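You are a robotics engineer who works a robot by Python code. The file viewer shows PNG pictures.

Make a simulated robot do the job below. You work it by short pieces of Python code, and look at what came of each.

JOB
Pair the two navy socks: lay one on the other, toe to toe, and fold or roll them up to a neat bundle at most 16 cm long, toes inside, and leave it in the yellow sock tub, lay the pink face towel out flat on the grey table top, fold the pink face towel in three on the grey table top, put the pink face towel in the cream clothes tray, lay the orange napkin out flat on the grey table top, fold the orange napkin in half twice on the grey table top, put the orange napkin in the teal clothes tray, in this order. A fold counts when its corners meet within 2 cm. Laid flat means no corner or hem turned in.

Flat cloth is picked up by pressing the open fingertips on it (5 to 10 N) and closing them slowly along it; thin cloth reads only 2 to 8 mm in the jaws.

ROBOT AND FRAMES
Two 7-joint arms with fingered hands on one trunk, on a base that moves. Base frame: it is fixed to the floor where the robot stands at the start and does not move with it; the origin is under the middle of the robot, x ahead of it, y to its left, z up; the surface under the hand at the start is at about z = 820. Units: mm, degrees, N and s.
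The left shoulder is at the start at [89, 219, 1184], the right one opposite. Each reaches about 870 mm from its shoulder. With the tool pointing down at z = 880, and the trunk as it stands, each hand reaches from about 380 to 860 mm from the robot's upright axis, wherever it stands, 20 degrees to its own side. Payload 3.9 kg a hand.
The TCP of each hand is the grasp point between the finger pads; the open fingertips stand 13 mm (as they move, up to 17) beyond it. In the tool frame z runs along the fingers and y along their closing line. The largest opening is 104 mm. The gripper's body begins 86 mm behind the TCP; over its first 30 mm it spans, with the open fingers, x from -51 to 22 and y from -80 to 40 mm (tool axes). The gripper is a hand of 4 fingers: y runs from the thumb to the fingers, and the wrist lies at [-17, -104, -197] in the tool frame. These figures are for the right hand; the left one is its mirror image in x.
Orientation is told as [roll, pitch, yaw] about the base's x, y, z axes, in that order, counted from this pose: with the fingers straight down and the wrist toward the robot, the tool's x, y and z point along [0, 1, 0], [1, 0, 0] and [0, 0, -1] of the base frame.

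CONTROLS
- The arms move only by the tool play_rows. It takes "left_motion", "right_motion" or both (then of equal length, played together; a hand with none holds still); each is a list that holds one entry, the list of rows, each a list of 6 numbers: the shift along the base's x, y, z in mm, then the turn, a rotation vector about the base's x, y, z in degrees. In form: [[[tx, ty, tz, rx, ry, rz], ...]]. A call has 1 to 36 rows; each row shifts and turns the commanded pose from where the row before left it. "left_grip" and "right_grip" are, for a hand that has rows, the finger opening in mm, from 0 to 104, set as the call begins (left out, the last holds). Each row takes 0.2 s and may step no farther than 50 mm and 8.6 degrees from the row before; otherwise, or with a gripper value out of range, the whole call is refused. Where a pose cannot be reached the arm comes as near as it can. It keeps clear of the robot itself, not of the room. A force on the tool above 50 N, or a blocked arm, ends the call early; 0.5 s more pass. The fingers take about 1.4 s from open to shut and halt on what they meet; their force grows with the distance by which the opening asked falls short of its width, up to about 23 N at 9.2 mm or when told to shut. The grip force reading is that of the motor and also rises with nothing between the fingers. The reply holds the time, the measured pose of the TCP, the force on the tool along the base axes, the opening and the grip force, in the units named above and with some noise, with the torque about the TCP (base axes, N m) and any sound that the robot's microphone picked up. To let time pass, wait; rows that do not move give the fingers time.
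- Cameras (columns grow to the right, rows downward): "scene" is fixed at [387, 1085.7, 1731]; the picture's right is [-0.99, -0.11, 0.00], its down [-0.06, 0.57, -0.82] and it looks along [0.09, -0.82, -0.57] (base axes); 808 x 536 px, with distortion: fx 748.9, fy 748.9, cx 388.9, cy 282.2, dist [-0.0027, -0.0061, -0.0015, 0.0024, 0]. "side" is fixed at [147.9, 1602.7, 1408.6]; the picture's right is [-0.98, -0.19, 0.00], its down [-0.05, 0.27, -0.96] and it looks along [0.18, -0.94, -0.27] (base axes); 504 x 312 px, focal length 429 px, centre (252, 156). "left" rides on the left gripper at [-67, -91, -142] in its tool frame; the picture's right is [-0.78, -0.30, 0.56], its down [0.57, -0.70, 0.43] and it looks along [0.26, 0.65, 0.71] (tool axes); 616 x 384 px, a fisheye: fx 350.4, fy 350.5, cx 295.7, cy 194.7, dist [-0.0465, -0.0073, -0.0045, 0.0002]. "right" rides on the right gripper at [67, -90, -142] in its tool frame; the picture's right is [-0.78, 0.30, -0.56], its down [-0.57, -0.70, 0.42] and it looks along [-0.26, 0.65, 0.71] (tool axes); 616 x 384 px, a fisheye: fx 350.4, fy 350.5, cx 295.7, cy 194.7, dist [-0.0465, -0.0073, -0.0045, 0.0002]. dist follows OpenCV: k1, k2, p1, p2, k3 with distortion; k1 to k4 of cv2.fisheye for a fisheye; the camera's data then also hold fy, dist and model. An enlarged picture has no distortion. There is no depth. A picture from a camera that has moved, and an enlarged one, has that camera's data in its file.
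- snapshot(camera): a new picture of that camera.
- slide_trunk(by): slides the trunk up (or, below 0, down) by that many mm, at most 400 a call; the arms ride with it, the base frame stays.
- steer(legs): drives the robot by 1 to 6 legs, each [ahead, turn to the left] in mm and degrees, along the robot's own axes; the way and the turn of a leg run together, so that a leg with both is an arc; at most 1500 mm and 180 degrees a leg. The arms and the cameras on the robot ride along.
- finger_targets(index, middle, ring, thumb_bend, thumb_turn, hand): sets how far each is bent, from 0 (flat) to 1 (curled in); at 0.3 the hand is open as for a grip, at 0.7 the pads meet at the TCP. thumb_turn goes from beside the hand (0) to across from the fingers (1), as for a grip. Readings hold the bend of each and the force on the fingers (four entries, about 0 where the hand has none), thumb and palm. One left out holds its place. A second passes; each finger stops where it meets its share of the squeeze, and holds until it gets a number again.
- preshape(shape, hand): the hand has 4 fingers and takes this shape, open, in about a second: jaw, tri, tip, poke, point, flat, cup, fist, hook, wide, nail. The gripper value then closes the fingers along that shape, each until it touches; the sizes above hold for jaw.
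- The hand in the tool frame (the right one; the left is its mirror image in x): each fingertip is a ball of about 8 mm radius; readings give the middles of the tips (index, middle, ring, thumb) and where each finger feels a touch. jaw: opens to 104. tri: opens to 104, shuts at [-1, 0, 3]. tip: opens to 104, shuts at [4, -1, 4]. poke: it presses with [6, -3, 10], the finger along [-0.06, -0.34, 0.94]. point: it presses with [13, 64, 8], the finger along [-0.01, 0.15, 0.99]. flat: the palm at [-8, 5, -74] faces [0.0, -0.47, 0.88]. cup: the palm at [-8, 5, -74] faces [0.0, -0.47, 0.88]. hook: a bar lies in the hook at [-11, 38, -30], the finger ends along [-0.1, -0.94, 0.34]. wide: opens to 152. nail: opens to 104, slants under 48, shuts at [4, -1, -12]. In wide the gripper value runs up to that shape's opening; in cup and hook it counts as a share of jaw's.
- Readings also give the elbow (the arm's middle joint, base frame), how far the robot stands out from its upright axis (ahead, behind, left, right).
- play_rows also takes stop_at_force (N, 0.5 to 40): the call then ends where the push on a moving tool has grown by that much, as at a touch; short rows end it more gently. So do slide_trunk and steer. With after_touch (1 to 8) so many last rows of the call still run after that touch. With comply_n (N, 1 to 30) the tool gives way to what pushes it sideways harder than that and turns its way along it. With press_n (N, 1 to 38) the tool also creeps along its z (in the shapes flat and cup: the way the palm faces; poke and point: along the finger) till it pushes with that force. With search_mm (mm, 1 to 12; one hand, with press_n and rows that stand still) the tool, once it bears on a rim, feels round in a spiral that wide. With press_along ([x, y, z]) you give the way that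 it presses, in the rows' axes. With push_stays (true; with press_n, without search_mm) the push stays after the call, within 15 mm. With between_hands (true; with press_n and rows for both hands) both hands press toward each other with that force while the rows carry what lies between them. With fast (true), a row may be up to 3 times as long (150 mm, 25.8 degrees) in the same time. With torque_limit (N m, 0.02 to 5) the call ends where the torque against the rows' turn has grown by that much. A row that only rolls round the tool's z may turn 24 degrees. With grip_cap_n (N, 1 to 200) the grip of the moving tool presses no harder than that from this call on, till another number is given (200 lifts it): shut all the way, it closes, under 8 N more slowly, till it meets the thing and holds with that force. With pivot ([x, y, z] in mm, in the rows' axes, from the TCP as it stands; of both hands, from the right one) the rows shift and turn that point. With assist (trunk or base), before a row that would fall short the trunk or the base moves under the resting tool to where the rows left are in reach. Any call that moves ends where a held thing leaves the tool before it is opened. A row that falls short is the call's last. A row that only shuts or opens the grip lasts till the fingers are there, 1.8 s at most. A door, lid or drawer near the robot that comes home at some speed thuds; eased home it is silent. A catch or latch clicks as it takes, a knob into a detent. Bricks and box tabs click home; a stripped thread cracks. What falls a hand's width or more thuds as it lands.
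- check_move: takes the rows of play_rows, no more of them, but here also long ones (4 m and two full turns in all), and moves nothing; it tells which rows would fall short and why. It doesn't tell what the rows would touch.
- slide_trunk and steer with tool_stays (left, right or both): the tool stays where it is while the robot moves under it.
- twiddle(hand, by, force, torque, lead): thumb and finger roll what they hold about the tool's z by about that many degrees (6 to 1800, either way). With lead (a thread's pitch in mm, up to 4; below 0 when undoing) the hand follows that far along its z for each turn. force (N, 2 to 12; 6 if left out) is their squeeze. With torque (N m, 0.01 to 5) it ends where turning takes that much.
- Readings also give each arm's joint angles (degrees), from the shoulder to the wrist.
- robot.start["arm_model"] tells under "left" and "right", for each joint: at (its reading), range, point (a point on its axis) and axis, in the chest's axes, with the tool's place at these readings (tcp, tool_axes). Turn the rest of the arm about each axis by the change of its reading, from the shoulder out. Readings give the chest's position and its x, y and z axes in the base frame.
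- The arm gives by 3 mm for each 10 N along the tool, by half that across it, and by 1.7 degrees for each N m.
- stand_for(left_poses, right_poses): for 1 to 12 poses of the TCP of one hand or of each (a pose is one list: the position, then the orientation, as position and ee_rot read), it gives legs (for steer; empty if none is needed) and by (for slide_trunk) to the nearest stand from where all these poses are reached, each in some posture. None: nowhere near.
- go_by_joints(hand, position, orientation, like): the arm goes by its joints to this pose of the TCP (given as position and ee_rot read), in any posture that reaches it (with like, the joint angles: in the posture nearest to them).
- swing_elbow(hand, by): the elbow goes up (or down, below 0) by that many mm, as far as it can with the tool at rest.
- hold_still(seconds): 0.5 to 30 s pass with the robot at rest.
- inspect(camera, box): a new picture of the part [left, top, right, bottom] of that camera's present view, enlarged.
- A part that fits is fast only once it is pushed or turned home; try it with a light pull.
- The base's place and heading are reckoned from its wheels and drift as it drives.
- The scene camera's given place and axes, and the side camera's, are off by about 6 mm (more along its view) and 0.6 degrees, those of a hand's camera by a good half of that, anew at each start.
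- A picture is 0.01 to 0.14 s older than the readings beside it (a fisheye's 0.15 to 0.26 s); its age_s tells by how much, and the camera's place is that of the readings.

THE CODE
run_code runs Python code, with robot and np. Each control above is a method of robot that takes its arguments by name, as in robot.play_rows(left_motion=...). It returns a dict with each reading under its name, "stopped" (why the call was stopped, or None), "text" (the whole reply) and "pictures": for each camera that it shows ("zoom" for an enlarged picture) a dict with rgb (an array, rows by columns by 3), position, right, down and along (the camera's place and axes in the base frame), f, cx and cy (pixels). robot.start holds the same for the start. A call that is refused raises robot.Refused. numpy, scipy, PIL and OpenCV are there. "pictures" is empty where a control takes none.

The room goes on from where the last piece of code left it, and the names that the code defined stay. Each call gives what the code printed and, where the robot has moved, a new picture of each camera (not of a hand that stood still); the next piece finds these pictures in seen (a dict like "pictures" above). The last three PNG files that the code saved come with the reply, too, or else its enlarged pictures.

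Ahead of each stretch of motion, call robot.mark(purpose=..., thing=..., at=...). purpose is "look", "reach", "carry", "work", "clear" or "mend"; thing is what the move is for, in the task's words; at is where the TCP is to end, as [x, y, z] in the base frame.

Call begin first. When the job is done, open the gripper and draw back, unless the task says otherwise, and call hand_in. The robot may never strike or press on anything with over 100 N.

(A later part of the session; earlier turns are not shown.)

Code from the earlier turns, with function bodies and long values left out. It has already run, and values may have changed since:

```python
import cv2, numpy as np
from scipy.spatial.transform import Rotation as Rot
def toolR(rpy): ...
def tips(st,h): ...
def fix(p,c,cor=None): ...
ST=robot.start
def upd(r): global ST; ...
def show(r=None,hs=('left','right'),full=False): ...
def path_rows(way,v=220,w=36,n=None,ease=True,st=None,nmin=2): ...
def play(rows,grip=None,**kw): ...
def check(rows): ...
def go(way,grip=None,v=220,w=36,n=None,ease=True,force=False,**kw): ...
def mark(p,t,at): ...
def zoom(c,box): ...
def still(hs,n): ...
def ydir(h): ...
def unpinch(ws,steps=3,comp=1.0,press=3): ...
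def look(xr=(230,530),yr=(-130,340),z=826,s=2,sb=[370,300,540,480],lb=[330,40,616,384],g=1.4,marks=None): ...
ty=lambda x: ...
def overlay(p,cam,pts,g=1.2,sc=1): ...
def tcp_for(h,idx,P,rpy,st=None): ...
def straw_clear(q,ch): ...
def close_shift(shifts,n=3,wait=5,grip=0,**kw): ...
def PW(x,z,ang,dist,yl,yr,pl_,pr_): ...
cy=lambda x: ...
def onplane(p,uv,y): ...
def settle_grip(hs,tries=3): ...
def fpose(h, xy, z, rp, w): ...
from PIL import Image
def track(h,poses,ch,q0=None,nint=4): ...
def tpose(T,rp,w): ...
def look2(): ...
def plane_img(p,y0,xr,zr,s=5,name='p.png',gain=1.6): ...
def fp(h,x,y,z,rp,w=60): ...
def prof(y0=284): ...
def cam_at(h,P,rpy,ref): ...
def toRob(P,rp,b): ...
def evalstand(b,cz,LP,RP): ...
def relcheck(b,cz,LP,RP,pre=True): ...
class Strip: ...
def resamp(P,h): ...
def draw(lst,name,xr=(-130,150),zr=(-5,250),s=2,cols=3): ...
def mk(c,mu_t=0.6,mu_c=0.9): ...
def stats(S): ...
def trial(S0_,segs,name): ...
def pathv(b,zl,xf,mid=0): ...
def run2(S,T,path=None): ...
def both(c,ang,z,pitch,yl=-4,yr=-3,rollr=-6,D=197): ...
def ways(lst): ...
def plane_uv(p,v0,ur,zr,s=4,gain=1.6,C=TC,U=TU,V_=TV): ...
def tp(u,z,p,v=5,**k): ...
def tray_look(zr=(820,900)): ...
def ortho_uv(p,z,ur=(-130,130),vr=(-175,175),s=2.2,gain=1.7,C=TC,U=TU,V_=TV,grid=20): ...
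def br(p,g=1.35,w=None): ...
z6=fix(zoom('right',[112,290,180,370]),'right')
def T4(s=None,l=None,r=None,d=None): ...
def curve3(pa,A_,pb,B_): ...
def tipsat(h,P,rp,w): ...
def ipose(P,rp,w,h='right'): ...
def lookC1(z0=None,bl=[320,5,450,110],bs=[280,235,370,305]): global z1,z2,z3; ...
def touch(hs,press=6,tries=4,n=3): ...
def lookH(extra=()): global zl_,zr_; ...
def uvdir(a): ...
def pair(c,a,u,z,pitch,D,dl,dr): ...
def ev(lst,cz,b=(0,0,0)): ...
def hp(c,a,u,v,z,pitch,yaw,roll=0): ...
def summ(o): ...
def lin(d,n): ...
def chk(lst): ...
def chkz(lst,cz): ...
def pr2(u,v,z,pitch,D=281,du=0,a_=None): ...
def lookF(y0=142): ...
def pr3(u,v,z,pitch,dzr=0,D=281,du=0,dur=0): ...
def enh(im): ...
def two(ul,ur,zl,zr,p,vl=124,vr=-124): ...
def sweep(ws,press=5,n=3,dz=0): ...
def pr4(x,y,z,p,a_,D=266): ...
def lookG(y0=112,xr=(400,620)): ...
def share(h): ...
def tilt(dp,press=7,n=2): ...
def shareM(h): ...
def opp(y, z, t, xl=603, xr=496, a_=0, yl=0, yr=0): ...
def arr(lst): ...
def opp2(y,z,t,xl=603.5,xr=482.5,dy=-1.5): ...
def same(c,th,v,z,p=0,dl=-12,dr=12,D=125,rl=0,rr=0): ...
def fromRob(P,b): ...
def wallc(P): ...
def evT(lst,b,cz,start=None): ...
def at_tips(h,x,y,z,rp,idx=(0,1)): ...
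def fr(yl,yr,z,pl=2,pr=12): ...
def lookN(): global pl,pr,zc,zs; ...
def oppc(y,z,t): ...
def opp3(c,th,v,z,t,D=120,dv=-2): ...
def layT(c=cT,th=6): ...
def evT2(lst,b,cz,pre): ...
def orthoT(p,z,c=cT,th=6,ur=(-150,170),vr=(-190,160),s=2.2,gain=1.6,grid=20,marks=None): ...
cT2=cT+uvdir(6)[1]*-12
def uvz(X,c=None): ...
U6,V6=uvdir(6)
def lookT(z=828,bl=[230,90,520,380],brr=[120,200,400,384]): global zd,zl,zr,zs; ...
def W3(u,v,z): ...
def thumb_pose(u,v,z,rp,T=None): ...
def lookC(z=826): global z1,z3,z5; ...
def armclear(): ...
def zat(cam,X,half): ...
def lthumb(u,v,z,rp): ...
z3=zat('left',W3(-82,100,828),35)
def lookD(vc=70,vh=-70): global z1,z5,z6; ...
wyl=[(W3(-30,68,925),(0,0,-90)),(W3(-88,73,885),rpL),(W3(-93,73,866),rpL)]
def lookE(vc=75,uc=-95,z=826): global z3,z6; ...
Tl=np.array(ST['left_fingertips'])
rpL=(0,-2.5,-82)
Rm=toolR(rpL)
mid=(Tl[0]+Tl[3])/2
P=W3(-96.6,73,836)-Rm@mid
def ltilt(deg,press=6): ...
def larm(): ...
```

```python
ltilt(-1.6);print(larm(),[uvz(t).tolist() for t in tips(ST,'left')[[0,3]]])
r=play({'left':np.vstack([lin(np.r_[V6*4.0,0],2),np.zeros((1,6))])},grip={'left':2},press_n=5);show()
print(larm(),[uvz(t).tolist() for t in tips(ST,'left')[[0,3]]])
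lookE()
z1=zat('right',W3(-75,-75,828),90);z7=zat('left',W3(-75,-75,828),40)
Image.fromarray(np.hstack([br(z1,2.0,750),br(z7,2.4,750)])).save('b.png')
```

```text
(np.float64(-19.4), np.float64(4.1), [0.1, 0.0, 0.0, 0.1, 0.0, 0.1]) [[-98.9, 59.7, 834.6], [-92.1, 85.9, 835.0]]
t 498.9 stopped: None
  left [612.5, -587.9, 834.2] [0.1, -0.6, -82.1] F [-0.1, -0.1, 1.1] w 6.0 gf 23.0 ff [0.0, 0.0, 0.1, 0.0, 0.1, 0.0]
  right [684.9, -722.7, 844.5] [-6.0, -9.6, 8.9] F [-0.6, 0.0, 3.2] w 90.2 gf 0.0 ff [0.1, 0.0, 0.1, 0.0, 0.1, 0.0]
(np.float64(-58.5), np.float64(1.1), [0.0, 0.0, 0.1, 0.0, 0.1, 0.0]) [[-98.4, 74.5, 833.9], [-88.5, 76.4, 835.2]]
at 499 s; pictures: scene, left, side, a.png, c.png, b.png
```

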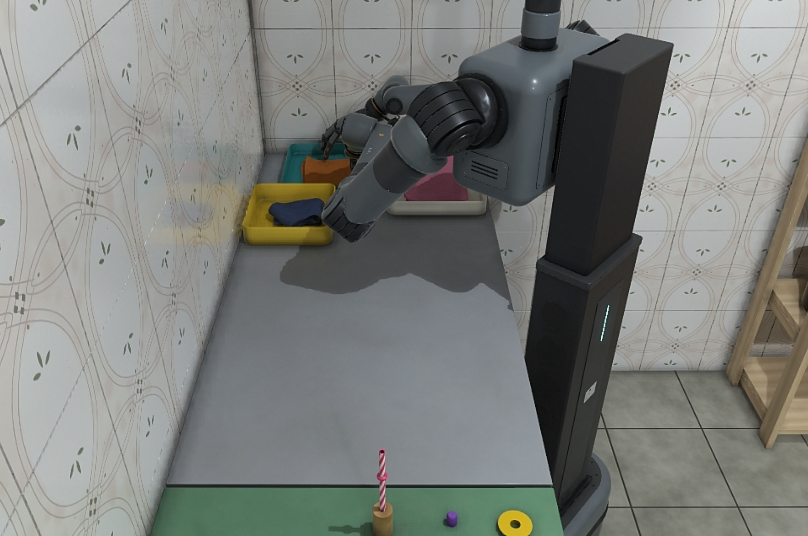

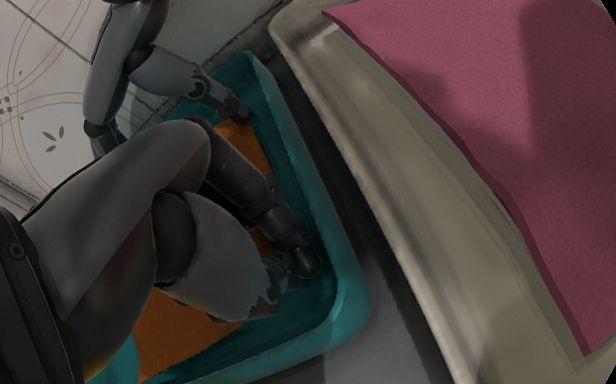

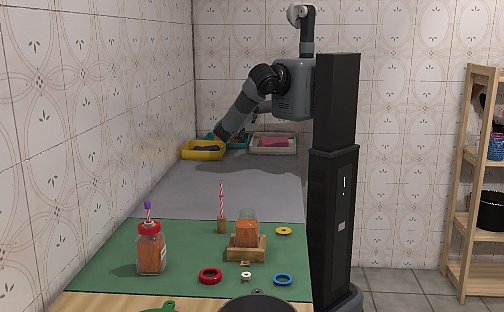

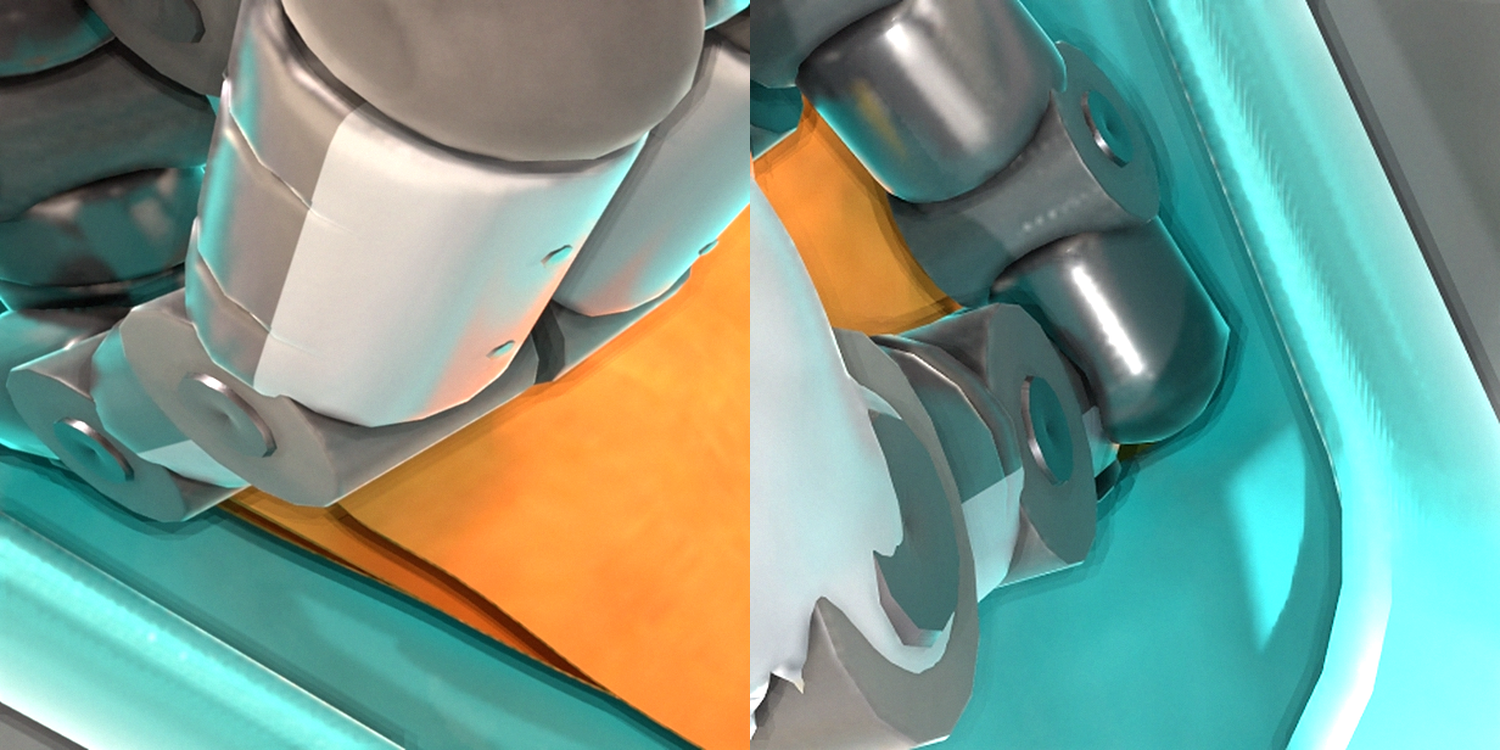

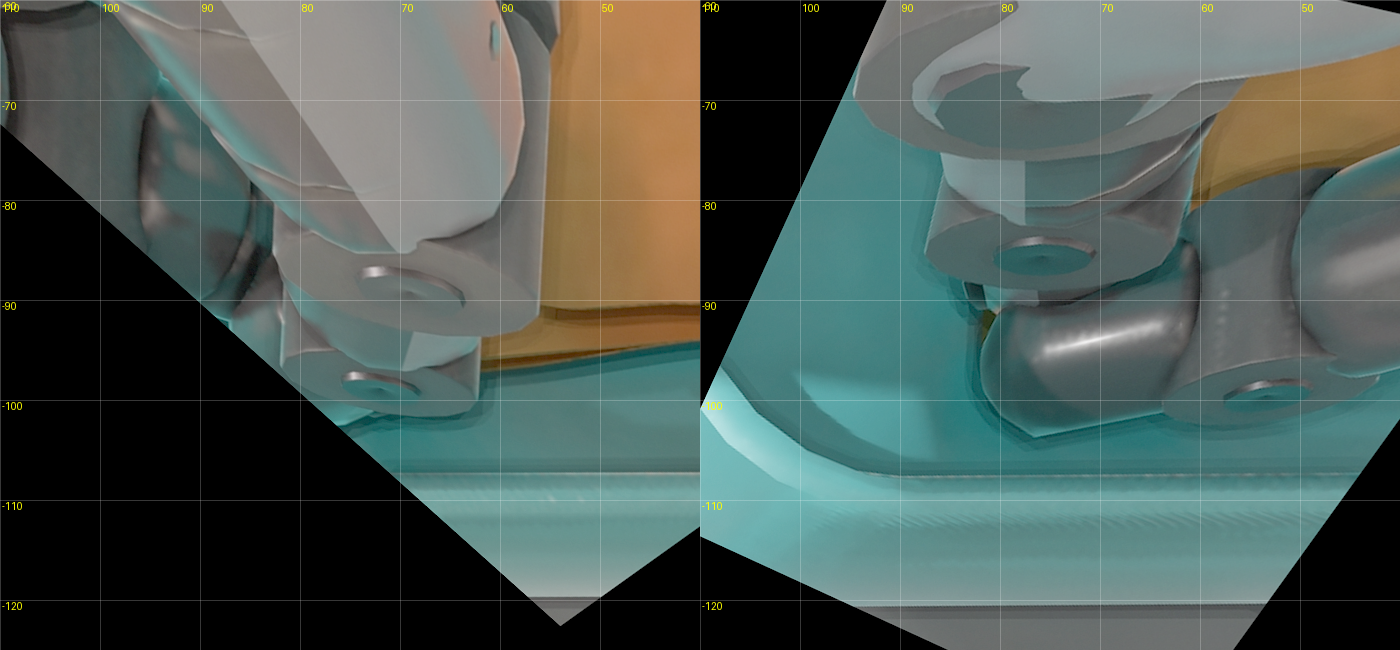

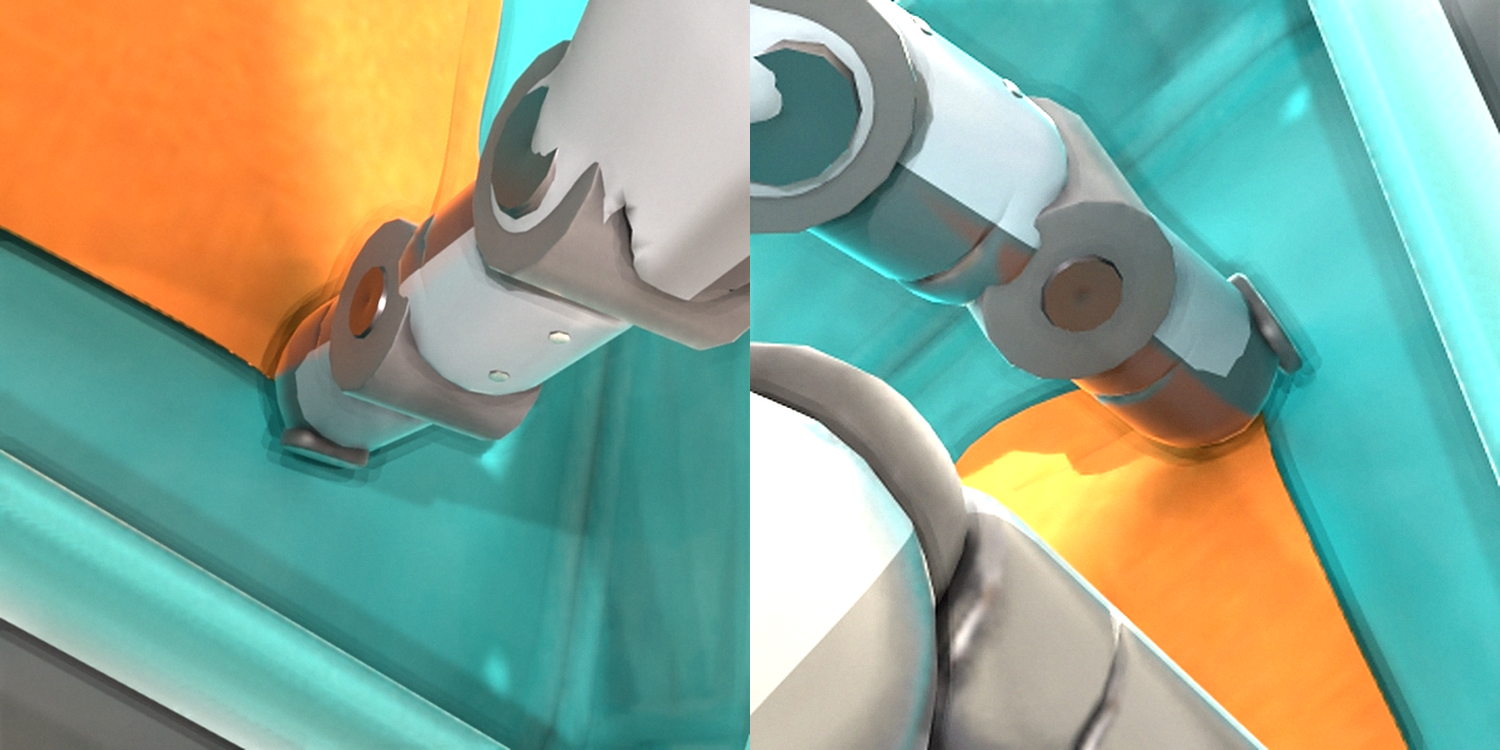

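```python
mark('clear','orange napkin',W3(-85,75,890))
r=play({'left':lin((0,0,11),2)}); show(hs=('left',))
r=play({'left':np.vstack([lin((0,0,4),2)])},grip={'left':14}); show(hs=('left',))
r=go({'left':[(W3(-92,74,868),(0,0,-82)),(W3(-72,74,895),(0,0,-82))]},v=110); show()
lookE(vc=72)
z1=zat('right',W3(-75,-75,828),90);z7=zat('left',W3(-75,-75,828),40)
Image.fromarray(np.hstack([br(z1,2.0,750),br(z7,2.4,750)])).save('b.png')
```

```text
t 500.0 stopped: stopped in row 1 (left hand): the held thing left the tool; the commanded pose is now the measured one
  left [612.2, -587.7, 835.7] [0.2, -0.7, -82.1] F [0.6, 0.7, 6.4] w 0.3 gf 0.1 ff [0.0, 0.1, 0.1, 0.0, 0.1, 0.0]
t 500.9 stopped: None
  left [611.8, -585.7, 838.2] [0.1, -0.4, -82.1] F [-0.6, 0.6, 2.2] w 23.9 gf 16.5 ff [0.1, 0.0, 0.0, 0.0, 2.4, 0.0]
t 502.3 stopped: None
  left [631.2, -586.9, 893.6] [0.1, 0.1, -82.1] F [0.0, 0.1, 0.5] w 11.6 gf 0.0 ff [0.1, 0.0, 0.0, 0.0, 0.0, 0.0]
  right [685.1, -722.8, 844.6] [-6.2, -9.5, 9.0] F [-0.4, 0.3, 0.6] w 89.8 gf 0.1 ff [0.1, 0.1, 0.0, 0.0, 0.6, 0.1]
at 502 s; pictures: scene, left, side, a.png, c.png, b.png
```

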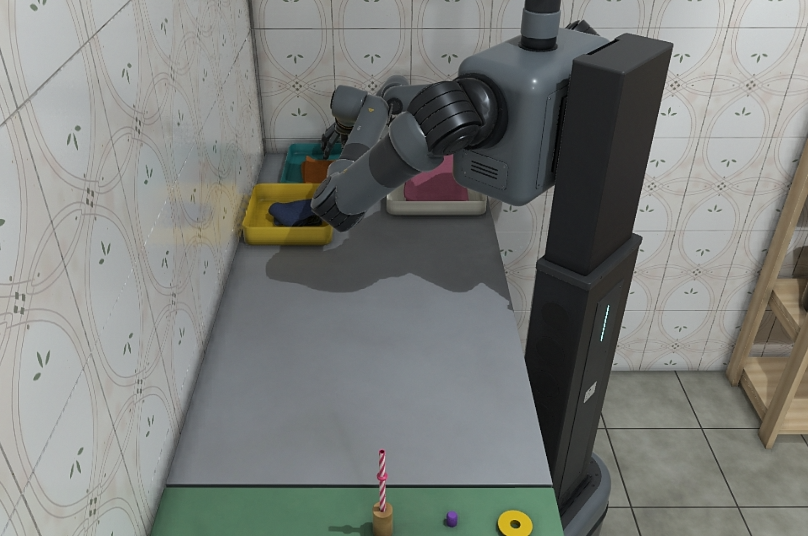

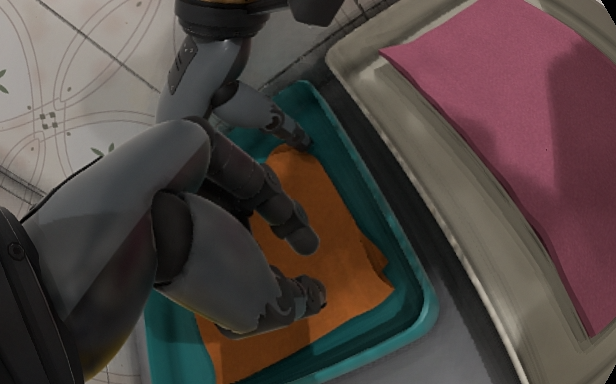

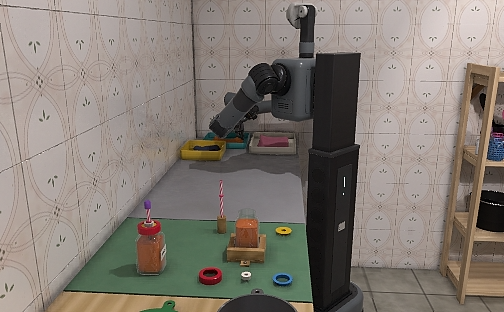

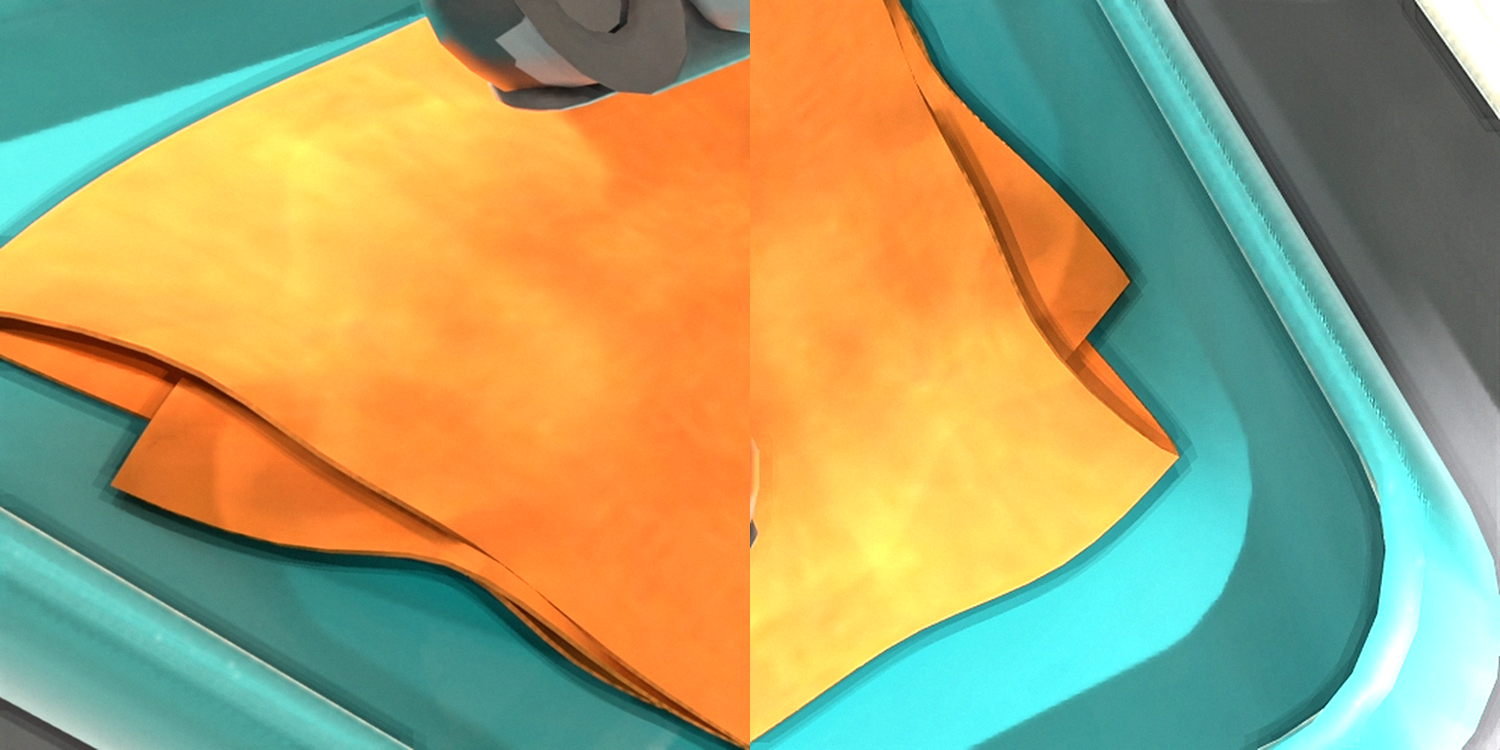

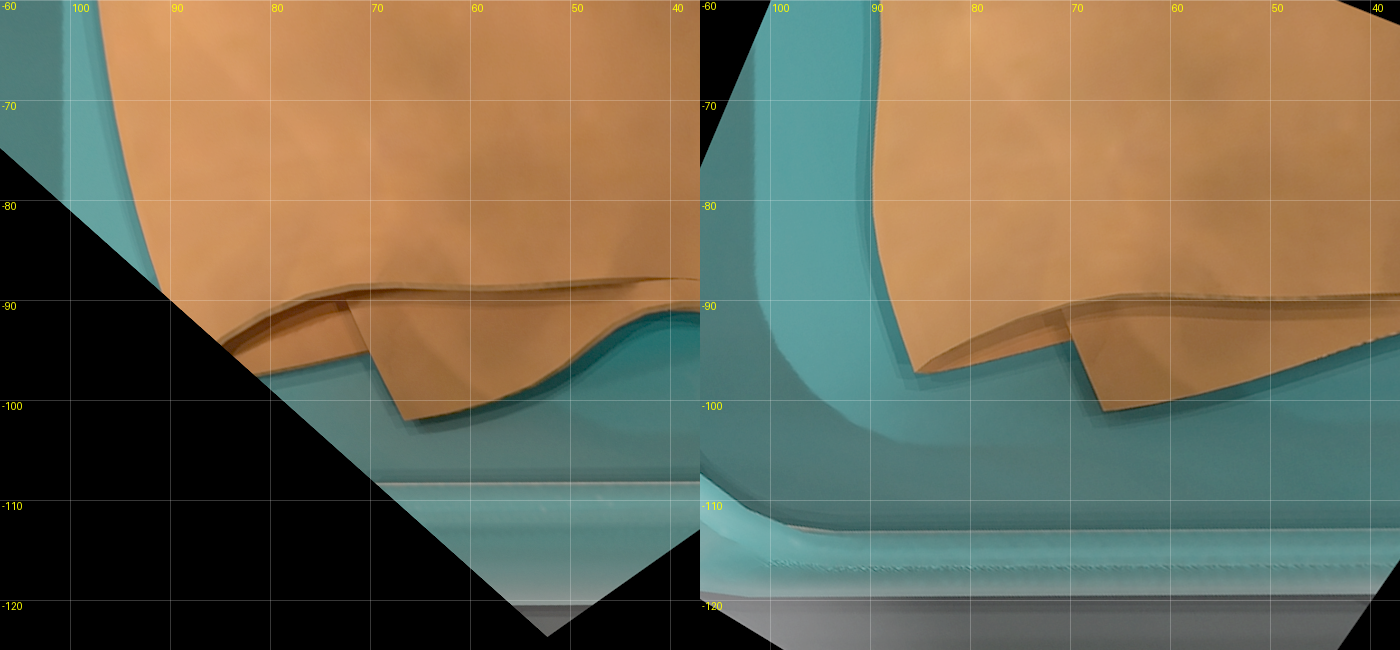

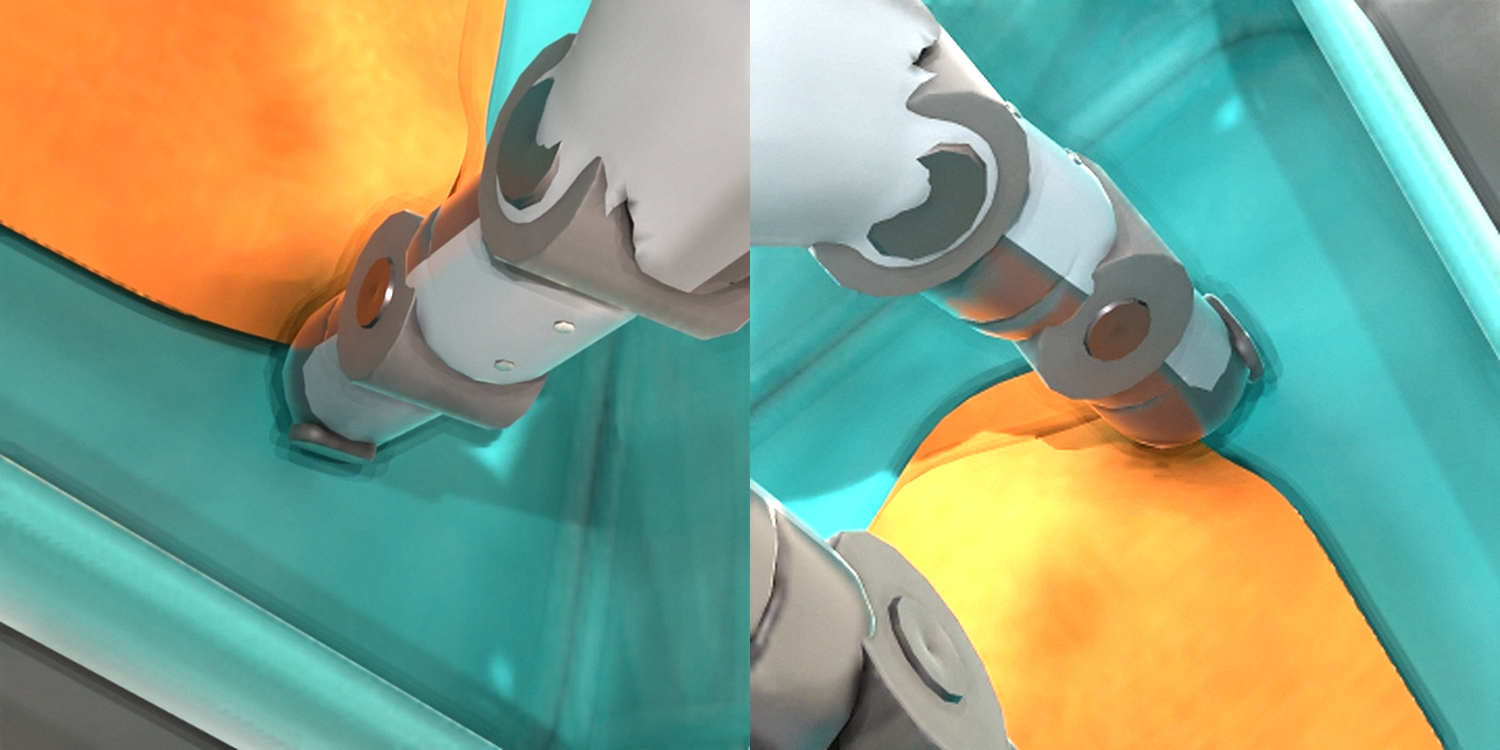

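```python
T=ST['right_fingertips'][3];t0=uvz(tips(ST,'right')[3])
wy=[thumb_pose(t0[0],t0[1],852,(-6,-9.5,9),T),thumb_pose(-72,-62,885,(-6,-5,9),T)]
mark('clear','orange napkin',wy[-1][0])
r=go({'right':wy},v=100); show(hs=('right',)); armclear()
def lookK(u=-72,v=-72):
    global z1,z7
    z1=zat('right',W3(u,v,828),70);z7=zat('left',W3(u,v,828),32)
    Image.fromarray(np.hstack([br(z1,2.0,750),br(z7,2.3,750)])).save('b.png')
    Image.fromarray(np.hstack([orthoT(p,827,cT2,ur=(u-35,u+40),vr=(v-35,v+40),s=9,gain=1.9,grid=10) for p in (z1,z7)])).save('c.png');print(uvz(z1['position']),uvz(z7['position']))
lookK()
z8=zat('right',W3(-10,10,828),200);Image.fromarray(orthoT(z8,828,cT2,ur=(-120,110),vr=(-120,125),s=4,gain=1.8,grid=10)).save('a.png')
```

```text
t 503.6 stopped: None
  right [698.7, -712.8, 891.7] [-6.0, -5.0, 8.9] F [-0.2, -0.3, 0.4] w 90.4 gf 0.0 ff [0.1, 0.1, 0.1, 0.0, 0.1, 0.0]
wall clearance elbow, wrist 151.0 83.0
[-130.3   21.5 1022.5] [-139.6  159.3 1034.1]
at 504 s; pictures: scene, right, side, b.png, c.png, a.png
```

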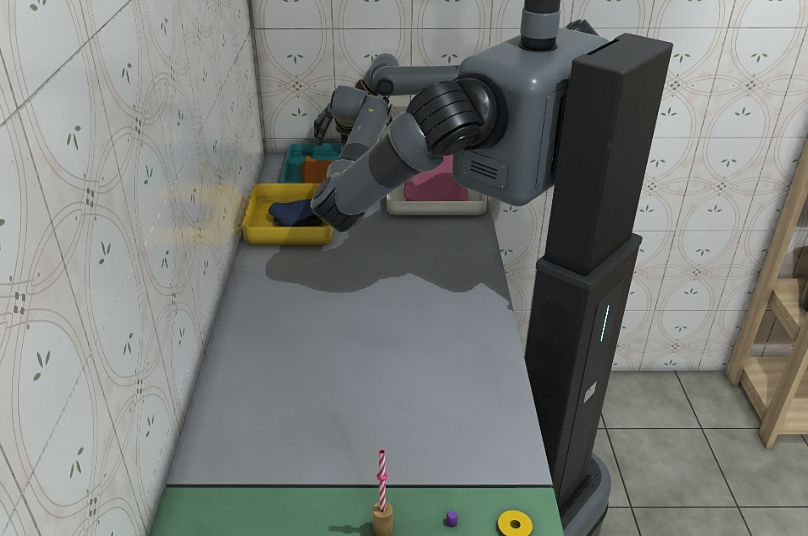

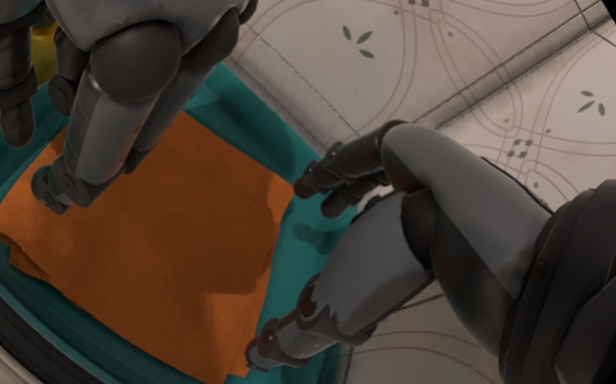

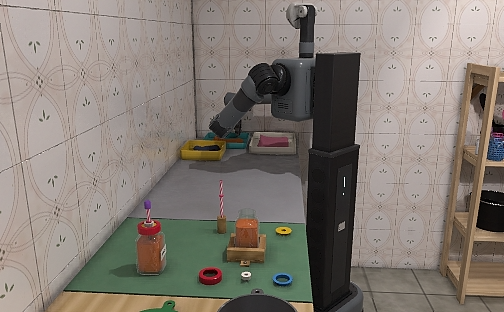

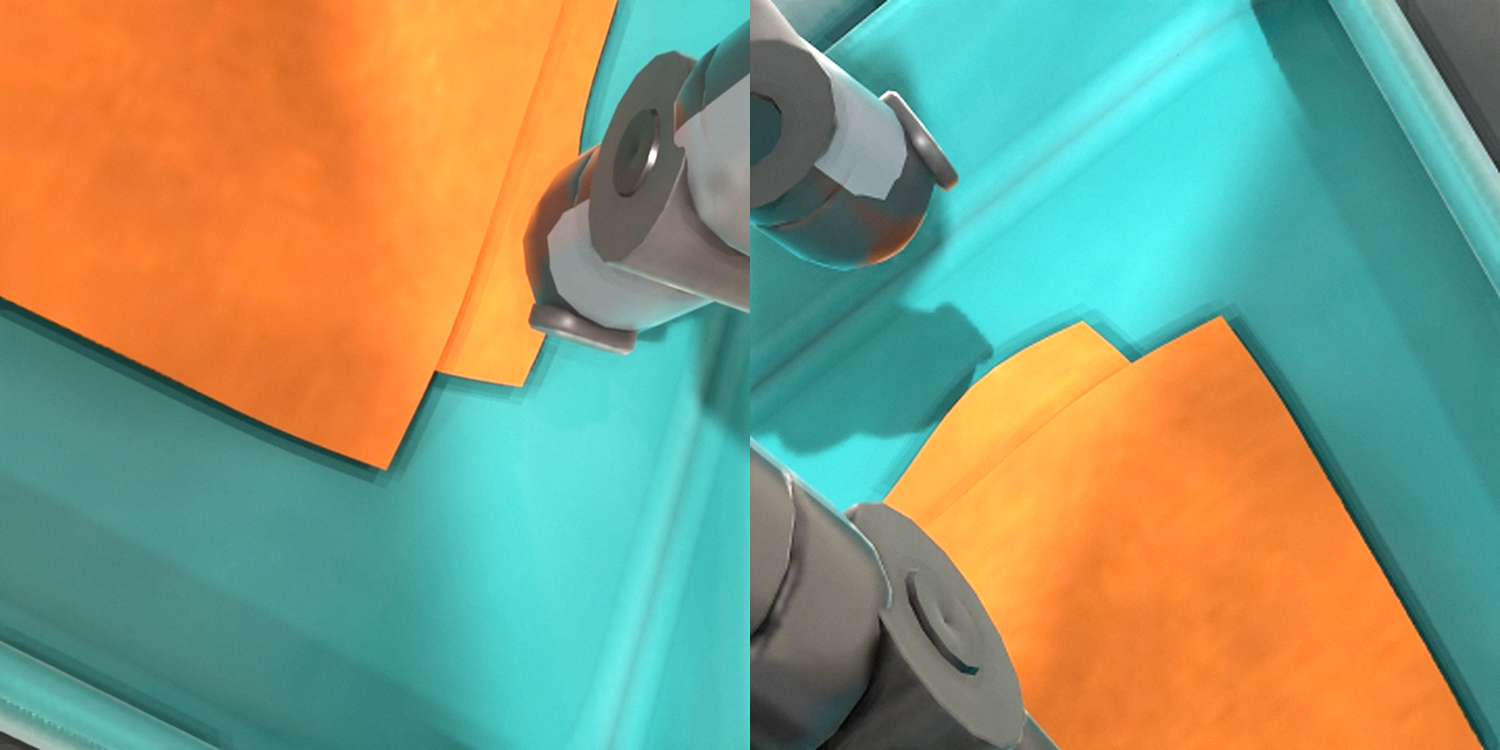

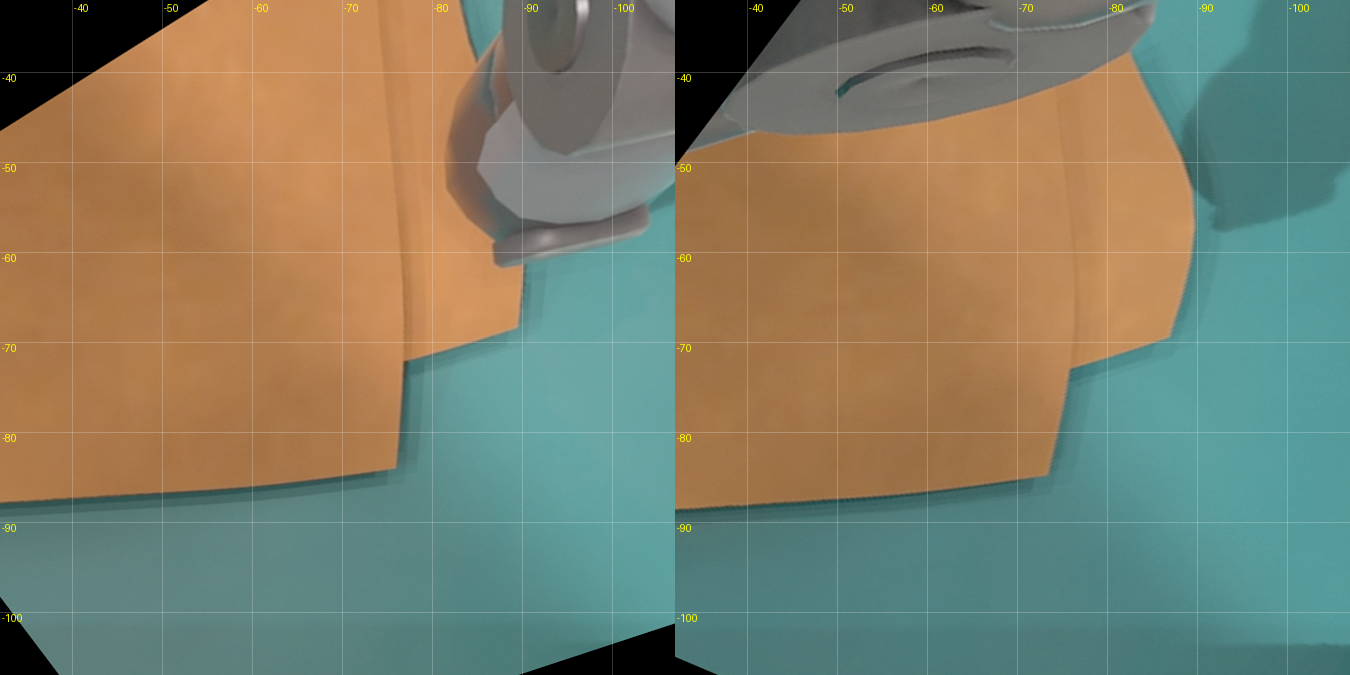

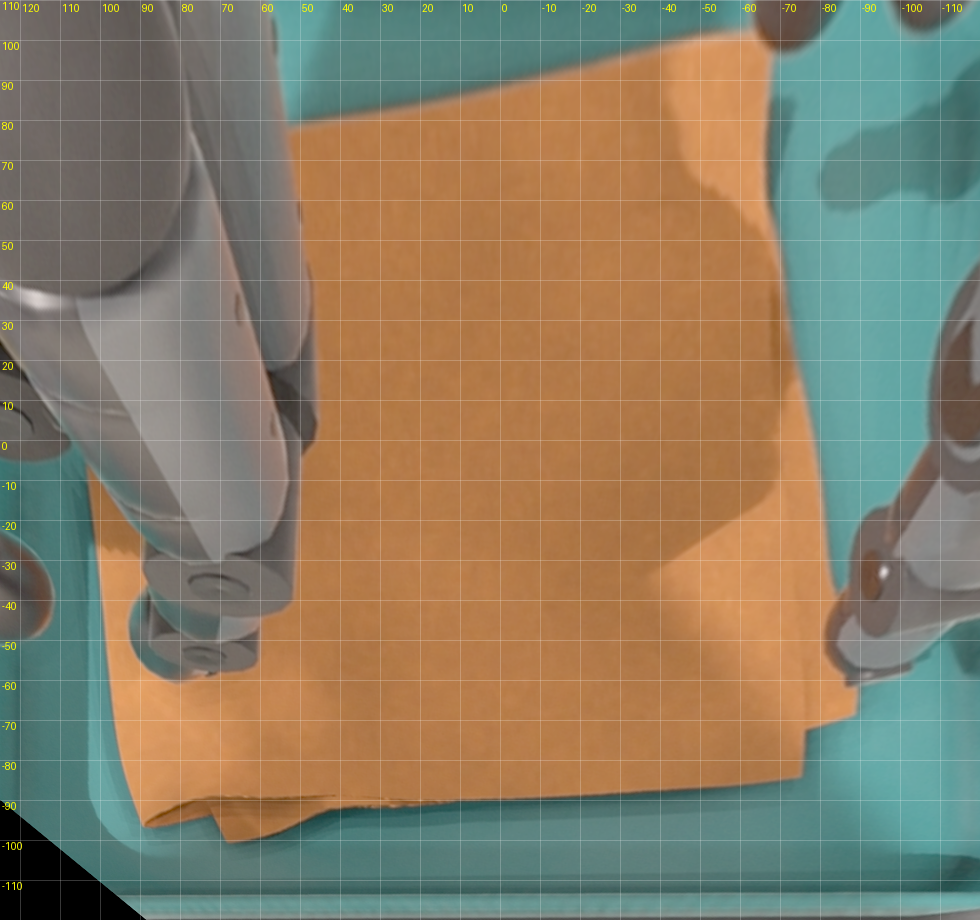

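```python
Tt=np.array([0,-43,3.]);Ti=np.array([10.5,42,4.])
rpF=(-6,-8,15.5)
Pf,_=thumb_pose(-26,-83,834,rpF,Tt);print(uvz(Pf),uvz(Pf+toolR(rpF)@Ti),[uvz(t).tolist() for t in tipsat('right',Pf,rpF,68)],'wrist',uvz(Pf+toolR(rpF)@[-17,-104,-197]))
wy=[(Pf+[0,0,26],rpF)]
print(check(path_rows({'right':wy+[(Pf,rpF)]},v=100))[0])
mark('mend','far corner of the orange napkin',Pf)
r=go({'right':wy},grip={'right':68},v=100); show(hs=('right',)); armclear(); print([uvz(t).tolist() for t in tips(ST,'right')],ST['right_bend'])
def lookP():
    global z1,z7,z9
    z1=zat('right',W3(80,-60,838),45);z9=zat('right',W3(-30,-80,828),60);z7=fix(zoom('scene',[292,145,328,169]),'scene')
    Image.fromarray(np.hstack([br(z1,2.2,750),br(z9,2.0,750)])).save('a.png');Image.fromarray(br(z7,1.9,900)).save('b.png')
    Image.fromarray(np.hstack([orthoT(z1,846,cT2,ur=(40,115),vr=(-95,-20),s=9,gain=1.9,grid=10),orthoT(z9,827,cT2,ur=(-70,5),vr=(-115,-40),s=9,gain=1.9,grid=10)])).save('c.png')
lookP()
```

```text
[ 15.5 -75.7 842.9] [ 55.6 -58.9 843.8] [[55.7, -59.3, 843.8], [58.8, -80.1, 846.0], [61.5, -101.3, 852.2], [-25.0, -82.8, 834.1]] wrist [-113.8  -93.6 1024.2]
True
t 504.7 stopped: None
  right [735.3, -728.5, 868.8] [-5.9, -8.1, 15.4] F [-0.5, -0.1, -0.8] w 71.0 gf 9.3 ff [0.1, 0.0, 0.1, 0.1, 0.0, 0.0]
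wall clearance elbow, wrist 147.0 51.0
[[56.6, -58.9, 870.2], [59.8, -81.1, 872.3], [62.3, -102.2, 876.9], [-24.8, -83.6, 860.2]] [0.43, 0.43, 0.44, 0.42, 0.99]
at 505 s; pictures: scene, right, side, a.png, b.png, c.png
```

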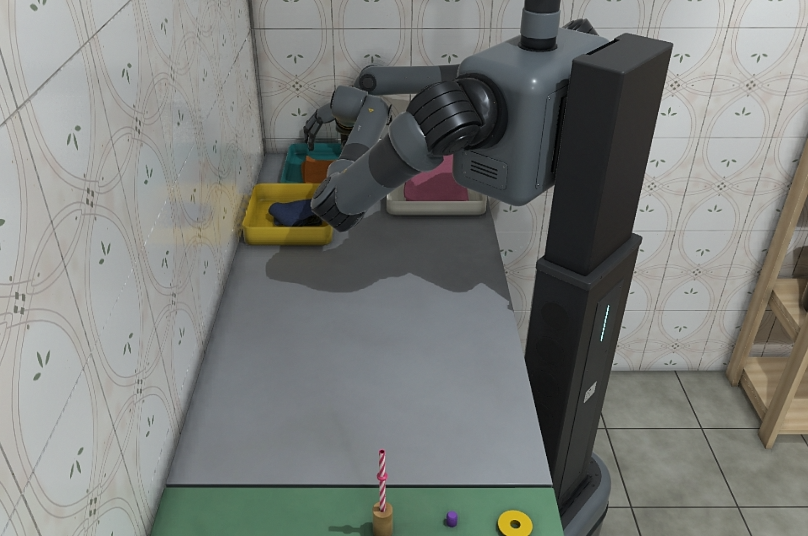

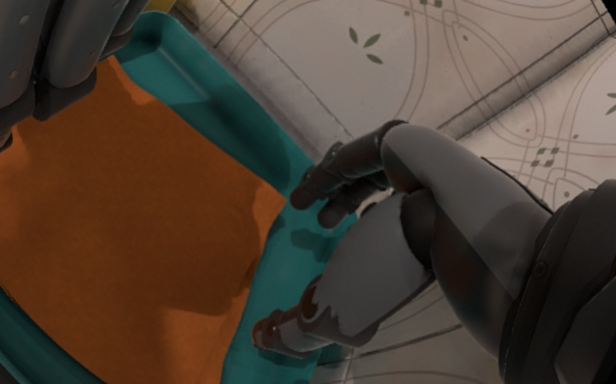

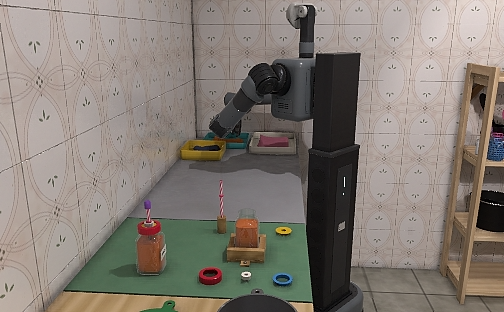

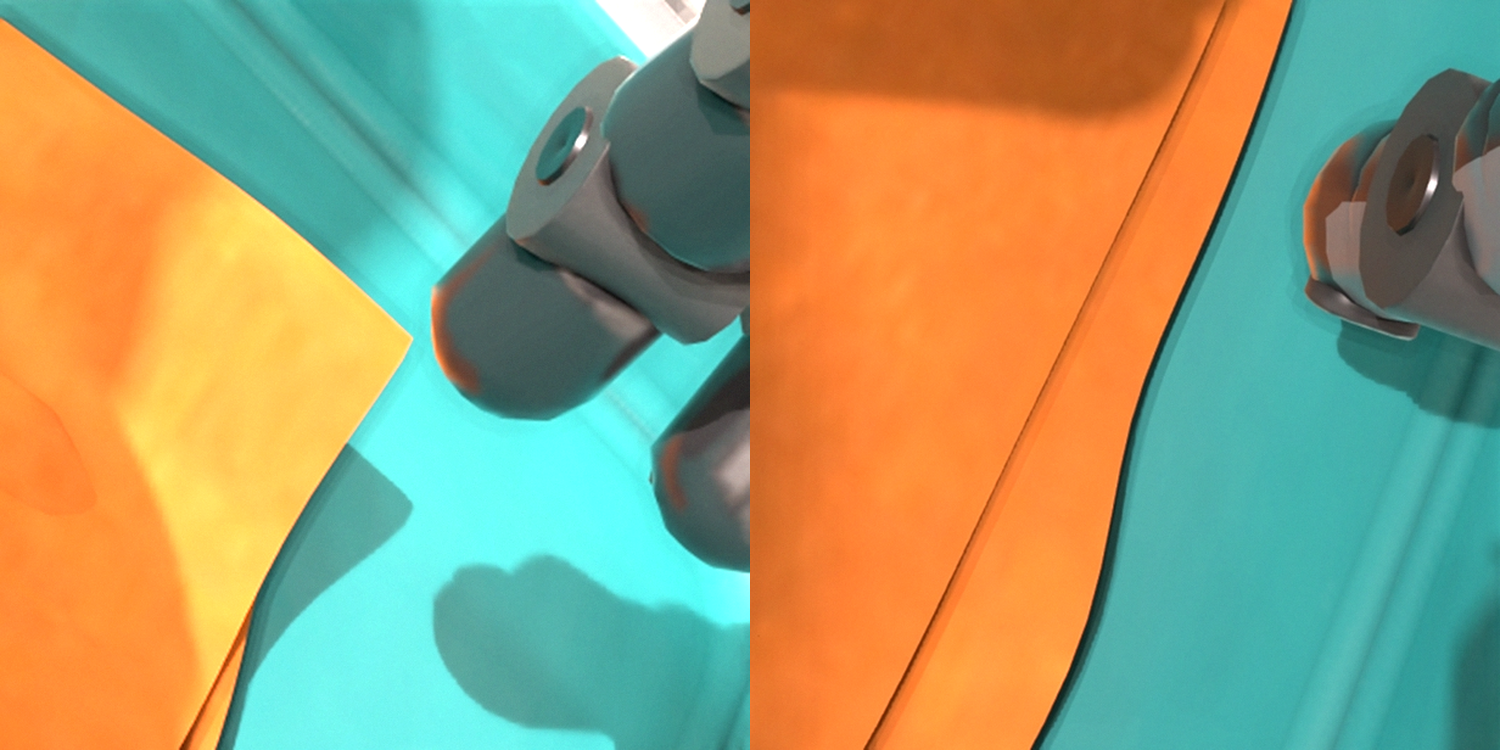

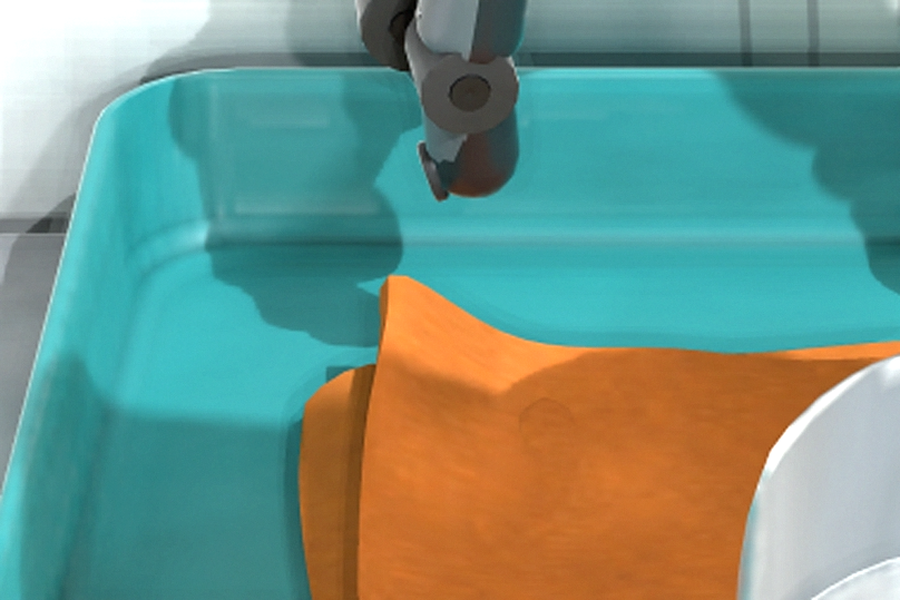

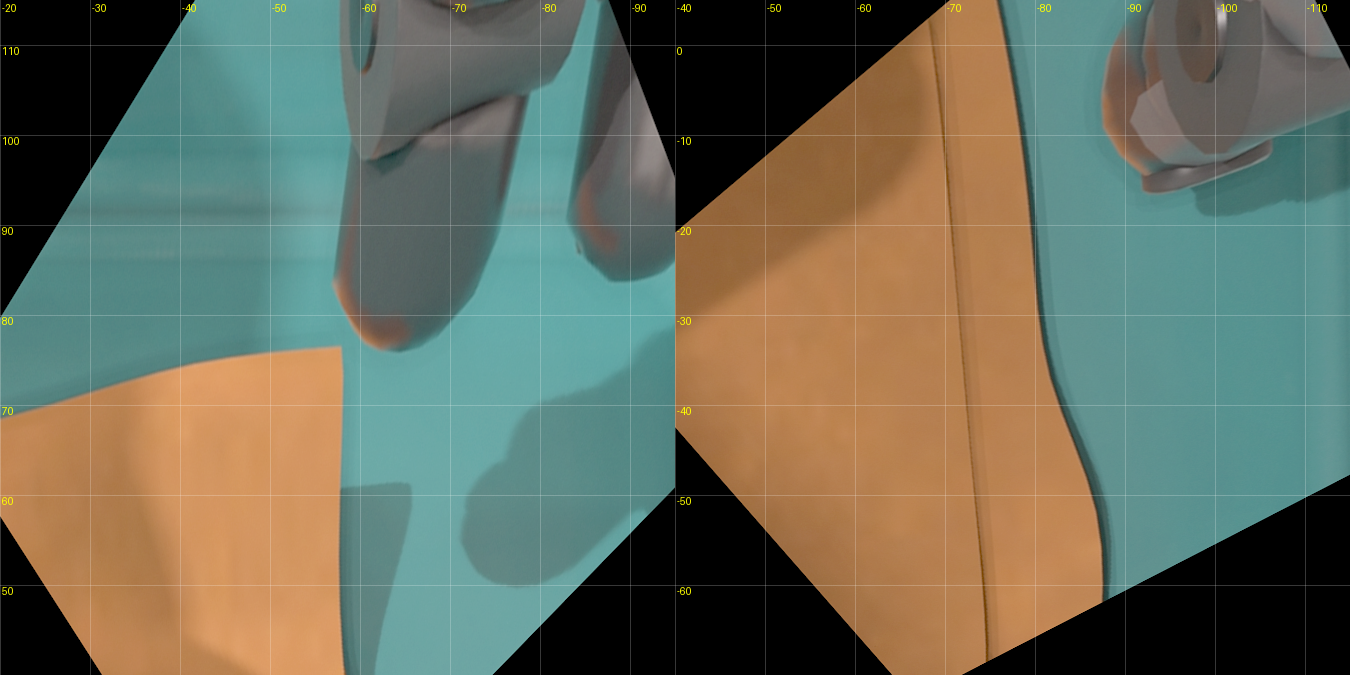

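```python
T=ST['right_fingertips'][3]
tgt=thumb_pose(-25.5,-79.8,836,(-6,-7.5,16.5),T)
r=go({'right':[tgt]},n=4)
for k in range(4):
    r=play(still(('right',),2),press_n=3,press_along=[0,0,-1])
    if ST['right_contact_force'][2]>1.8: break
show(hs=('right',)); print([uvz(t).tolist() for t in tips(ST,'right')])
r=upd(robot.finger_targets(index=0.22,hand='right')); show(hs=('right',)); print([uvz(t).tolist() for t in tips(ST,'right')])
def lookP():
    global z1,z7,z9
    z1=zat('right',W3(80,-60,838),55);z9=zat('left',W3(-65,-78,828),36);z7=fix(zoom('scene',[292,145,328,169]),'scene')
    Image.fromarray(np.hstack([br(z1,2.2,750),br(z9,2.2,750)])).save('a.png');Image.fromarray(br(z7,1.9,900)).save('b.png')
    Image.fromarray(np.hstack([orthoT(z1,832,cT2,ur=(40,115),vr=(-95,-20),s=9,gain=1.9,grid=10),orthoT(z9,827,cT2,ur=(-100,-25),vr=(-115,-40),s=9,gain=1.9,grid=10)])).save('c.png')
lookP()
```

```text
t 507.4 stopped: None
  right [733.0, -723.3, 843.0] [-6.0, -7.5, 16.6] F [-0.3, 0.8, 3.6] w 65.8 gf 0.0 ff [0.1, 0.0, 0.1, 0.0, 0.0, 0.0]
[[54.5, -52.7, 843.9], [58.1, -74.8, 846.0], [61.1, -95.8, 850.7], [-26.8, -79.6, 835.5]]
t 508.5 stopped: None
  right [732.9, -723.3, 842.9] [-6.0, -7.5, 16.6] F [0.3, -0.5, 2.2] w 88.9 gf 0.0 ff [0.0, 0.0, 0.0, 0.0, 0.0, 0.1]
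[[70.4, -48.8, 848.2], [58.0, -74.8, 845.9], [61.0, -95.8, 850.6], [-26.9, -79.6, 835.4]]
at 509 s; pictures: scene, right, side, a.png, b.png, c.png
```

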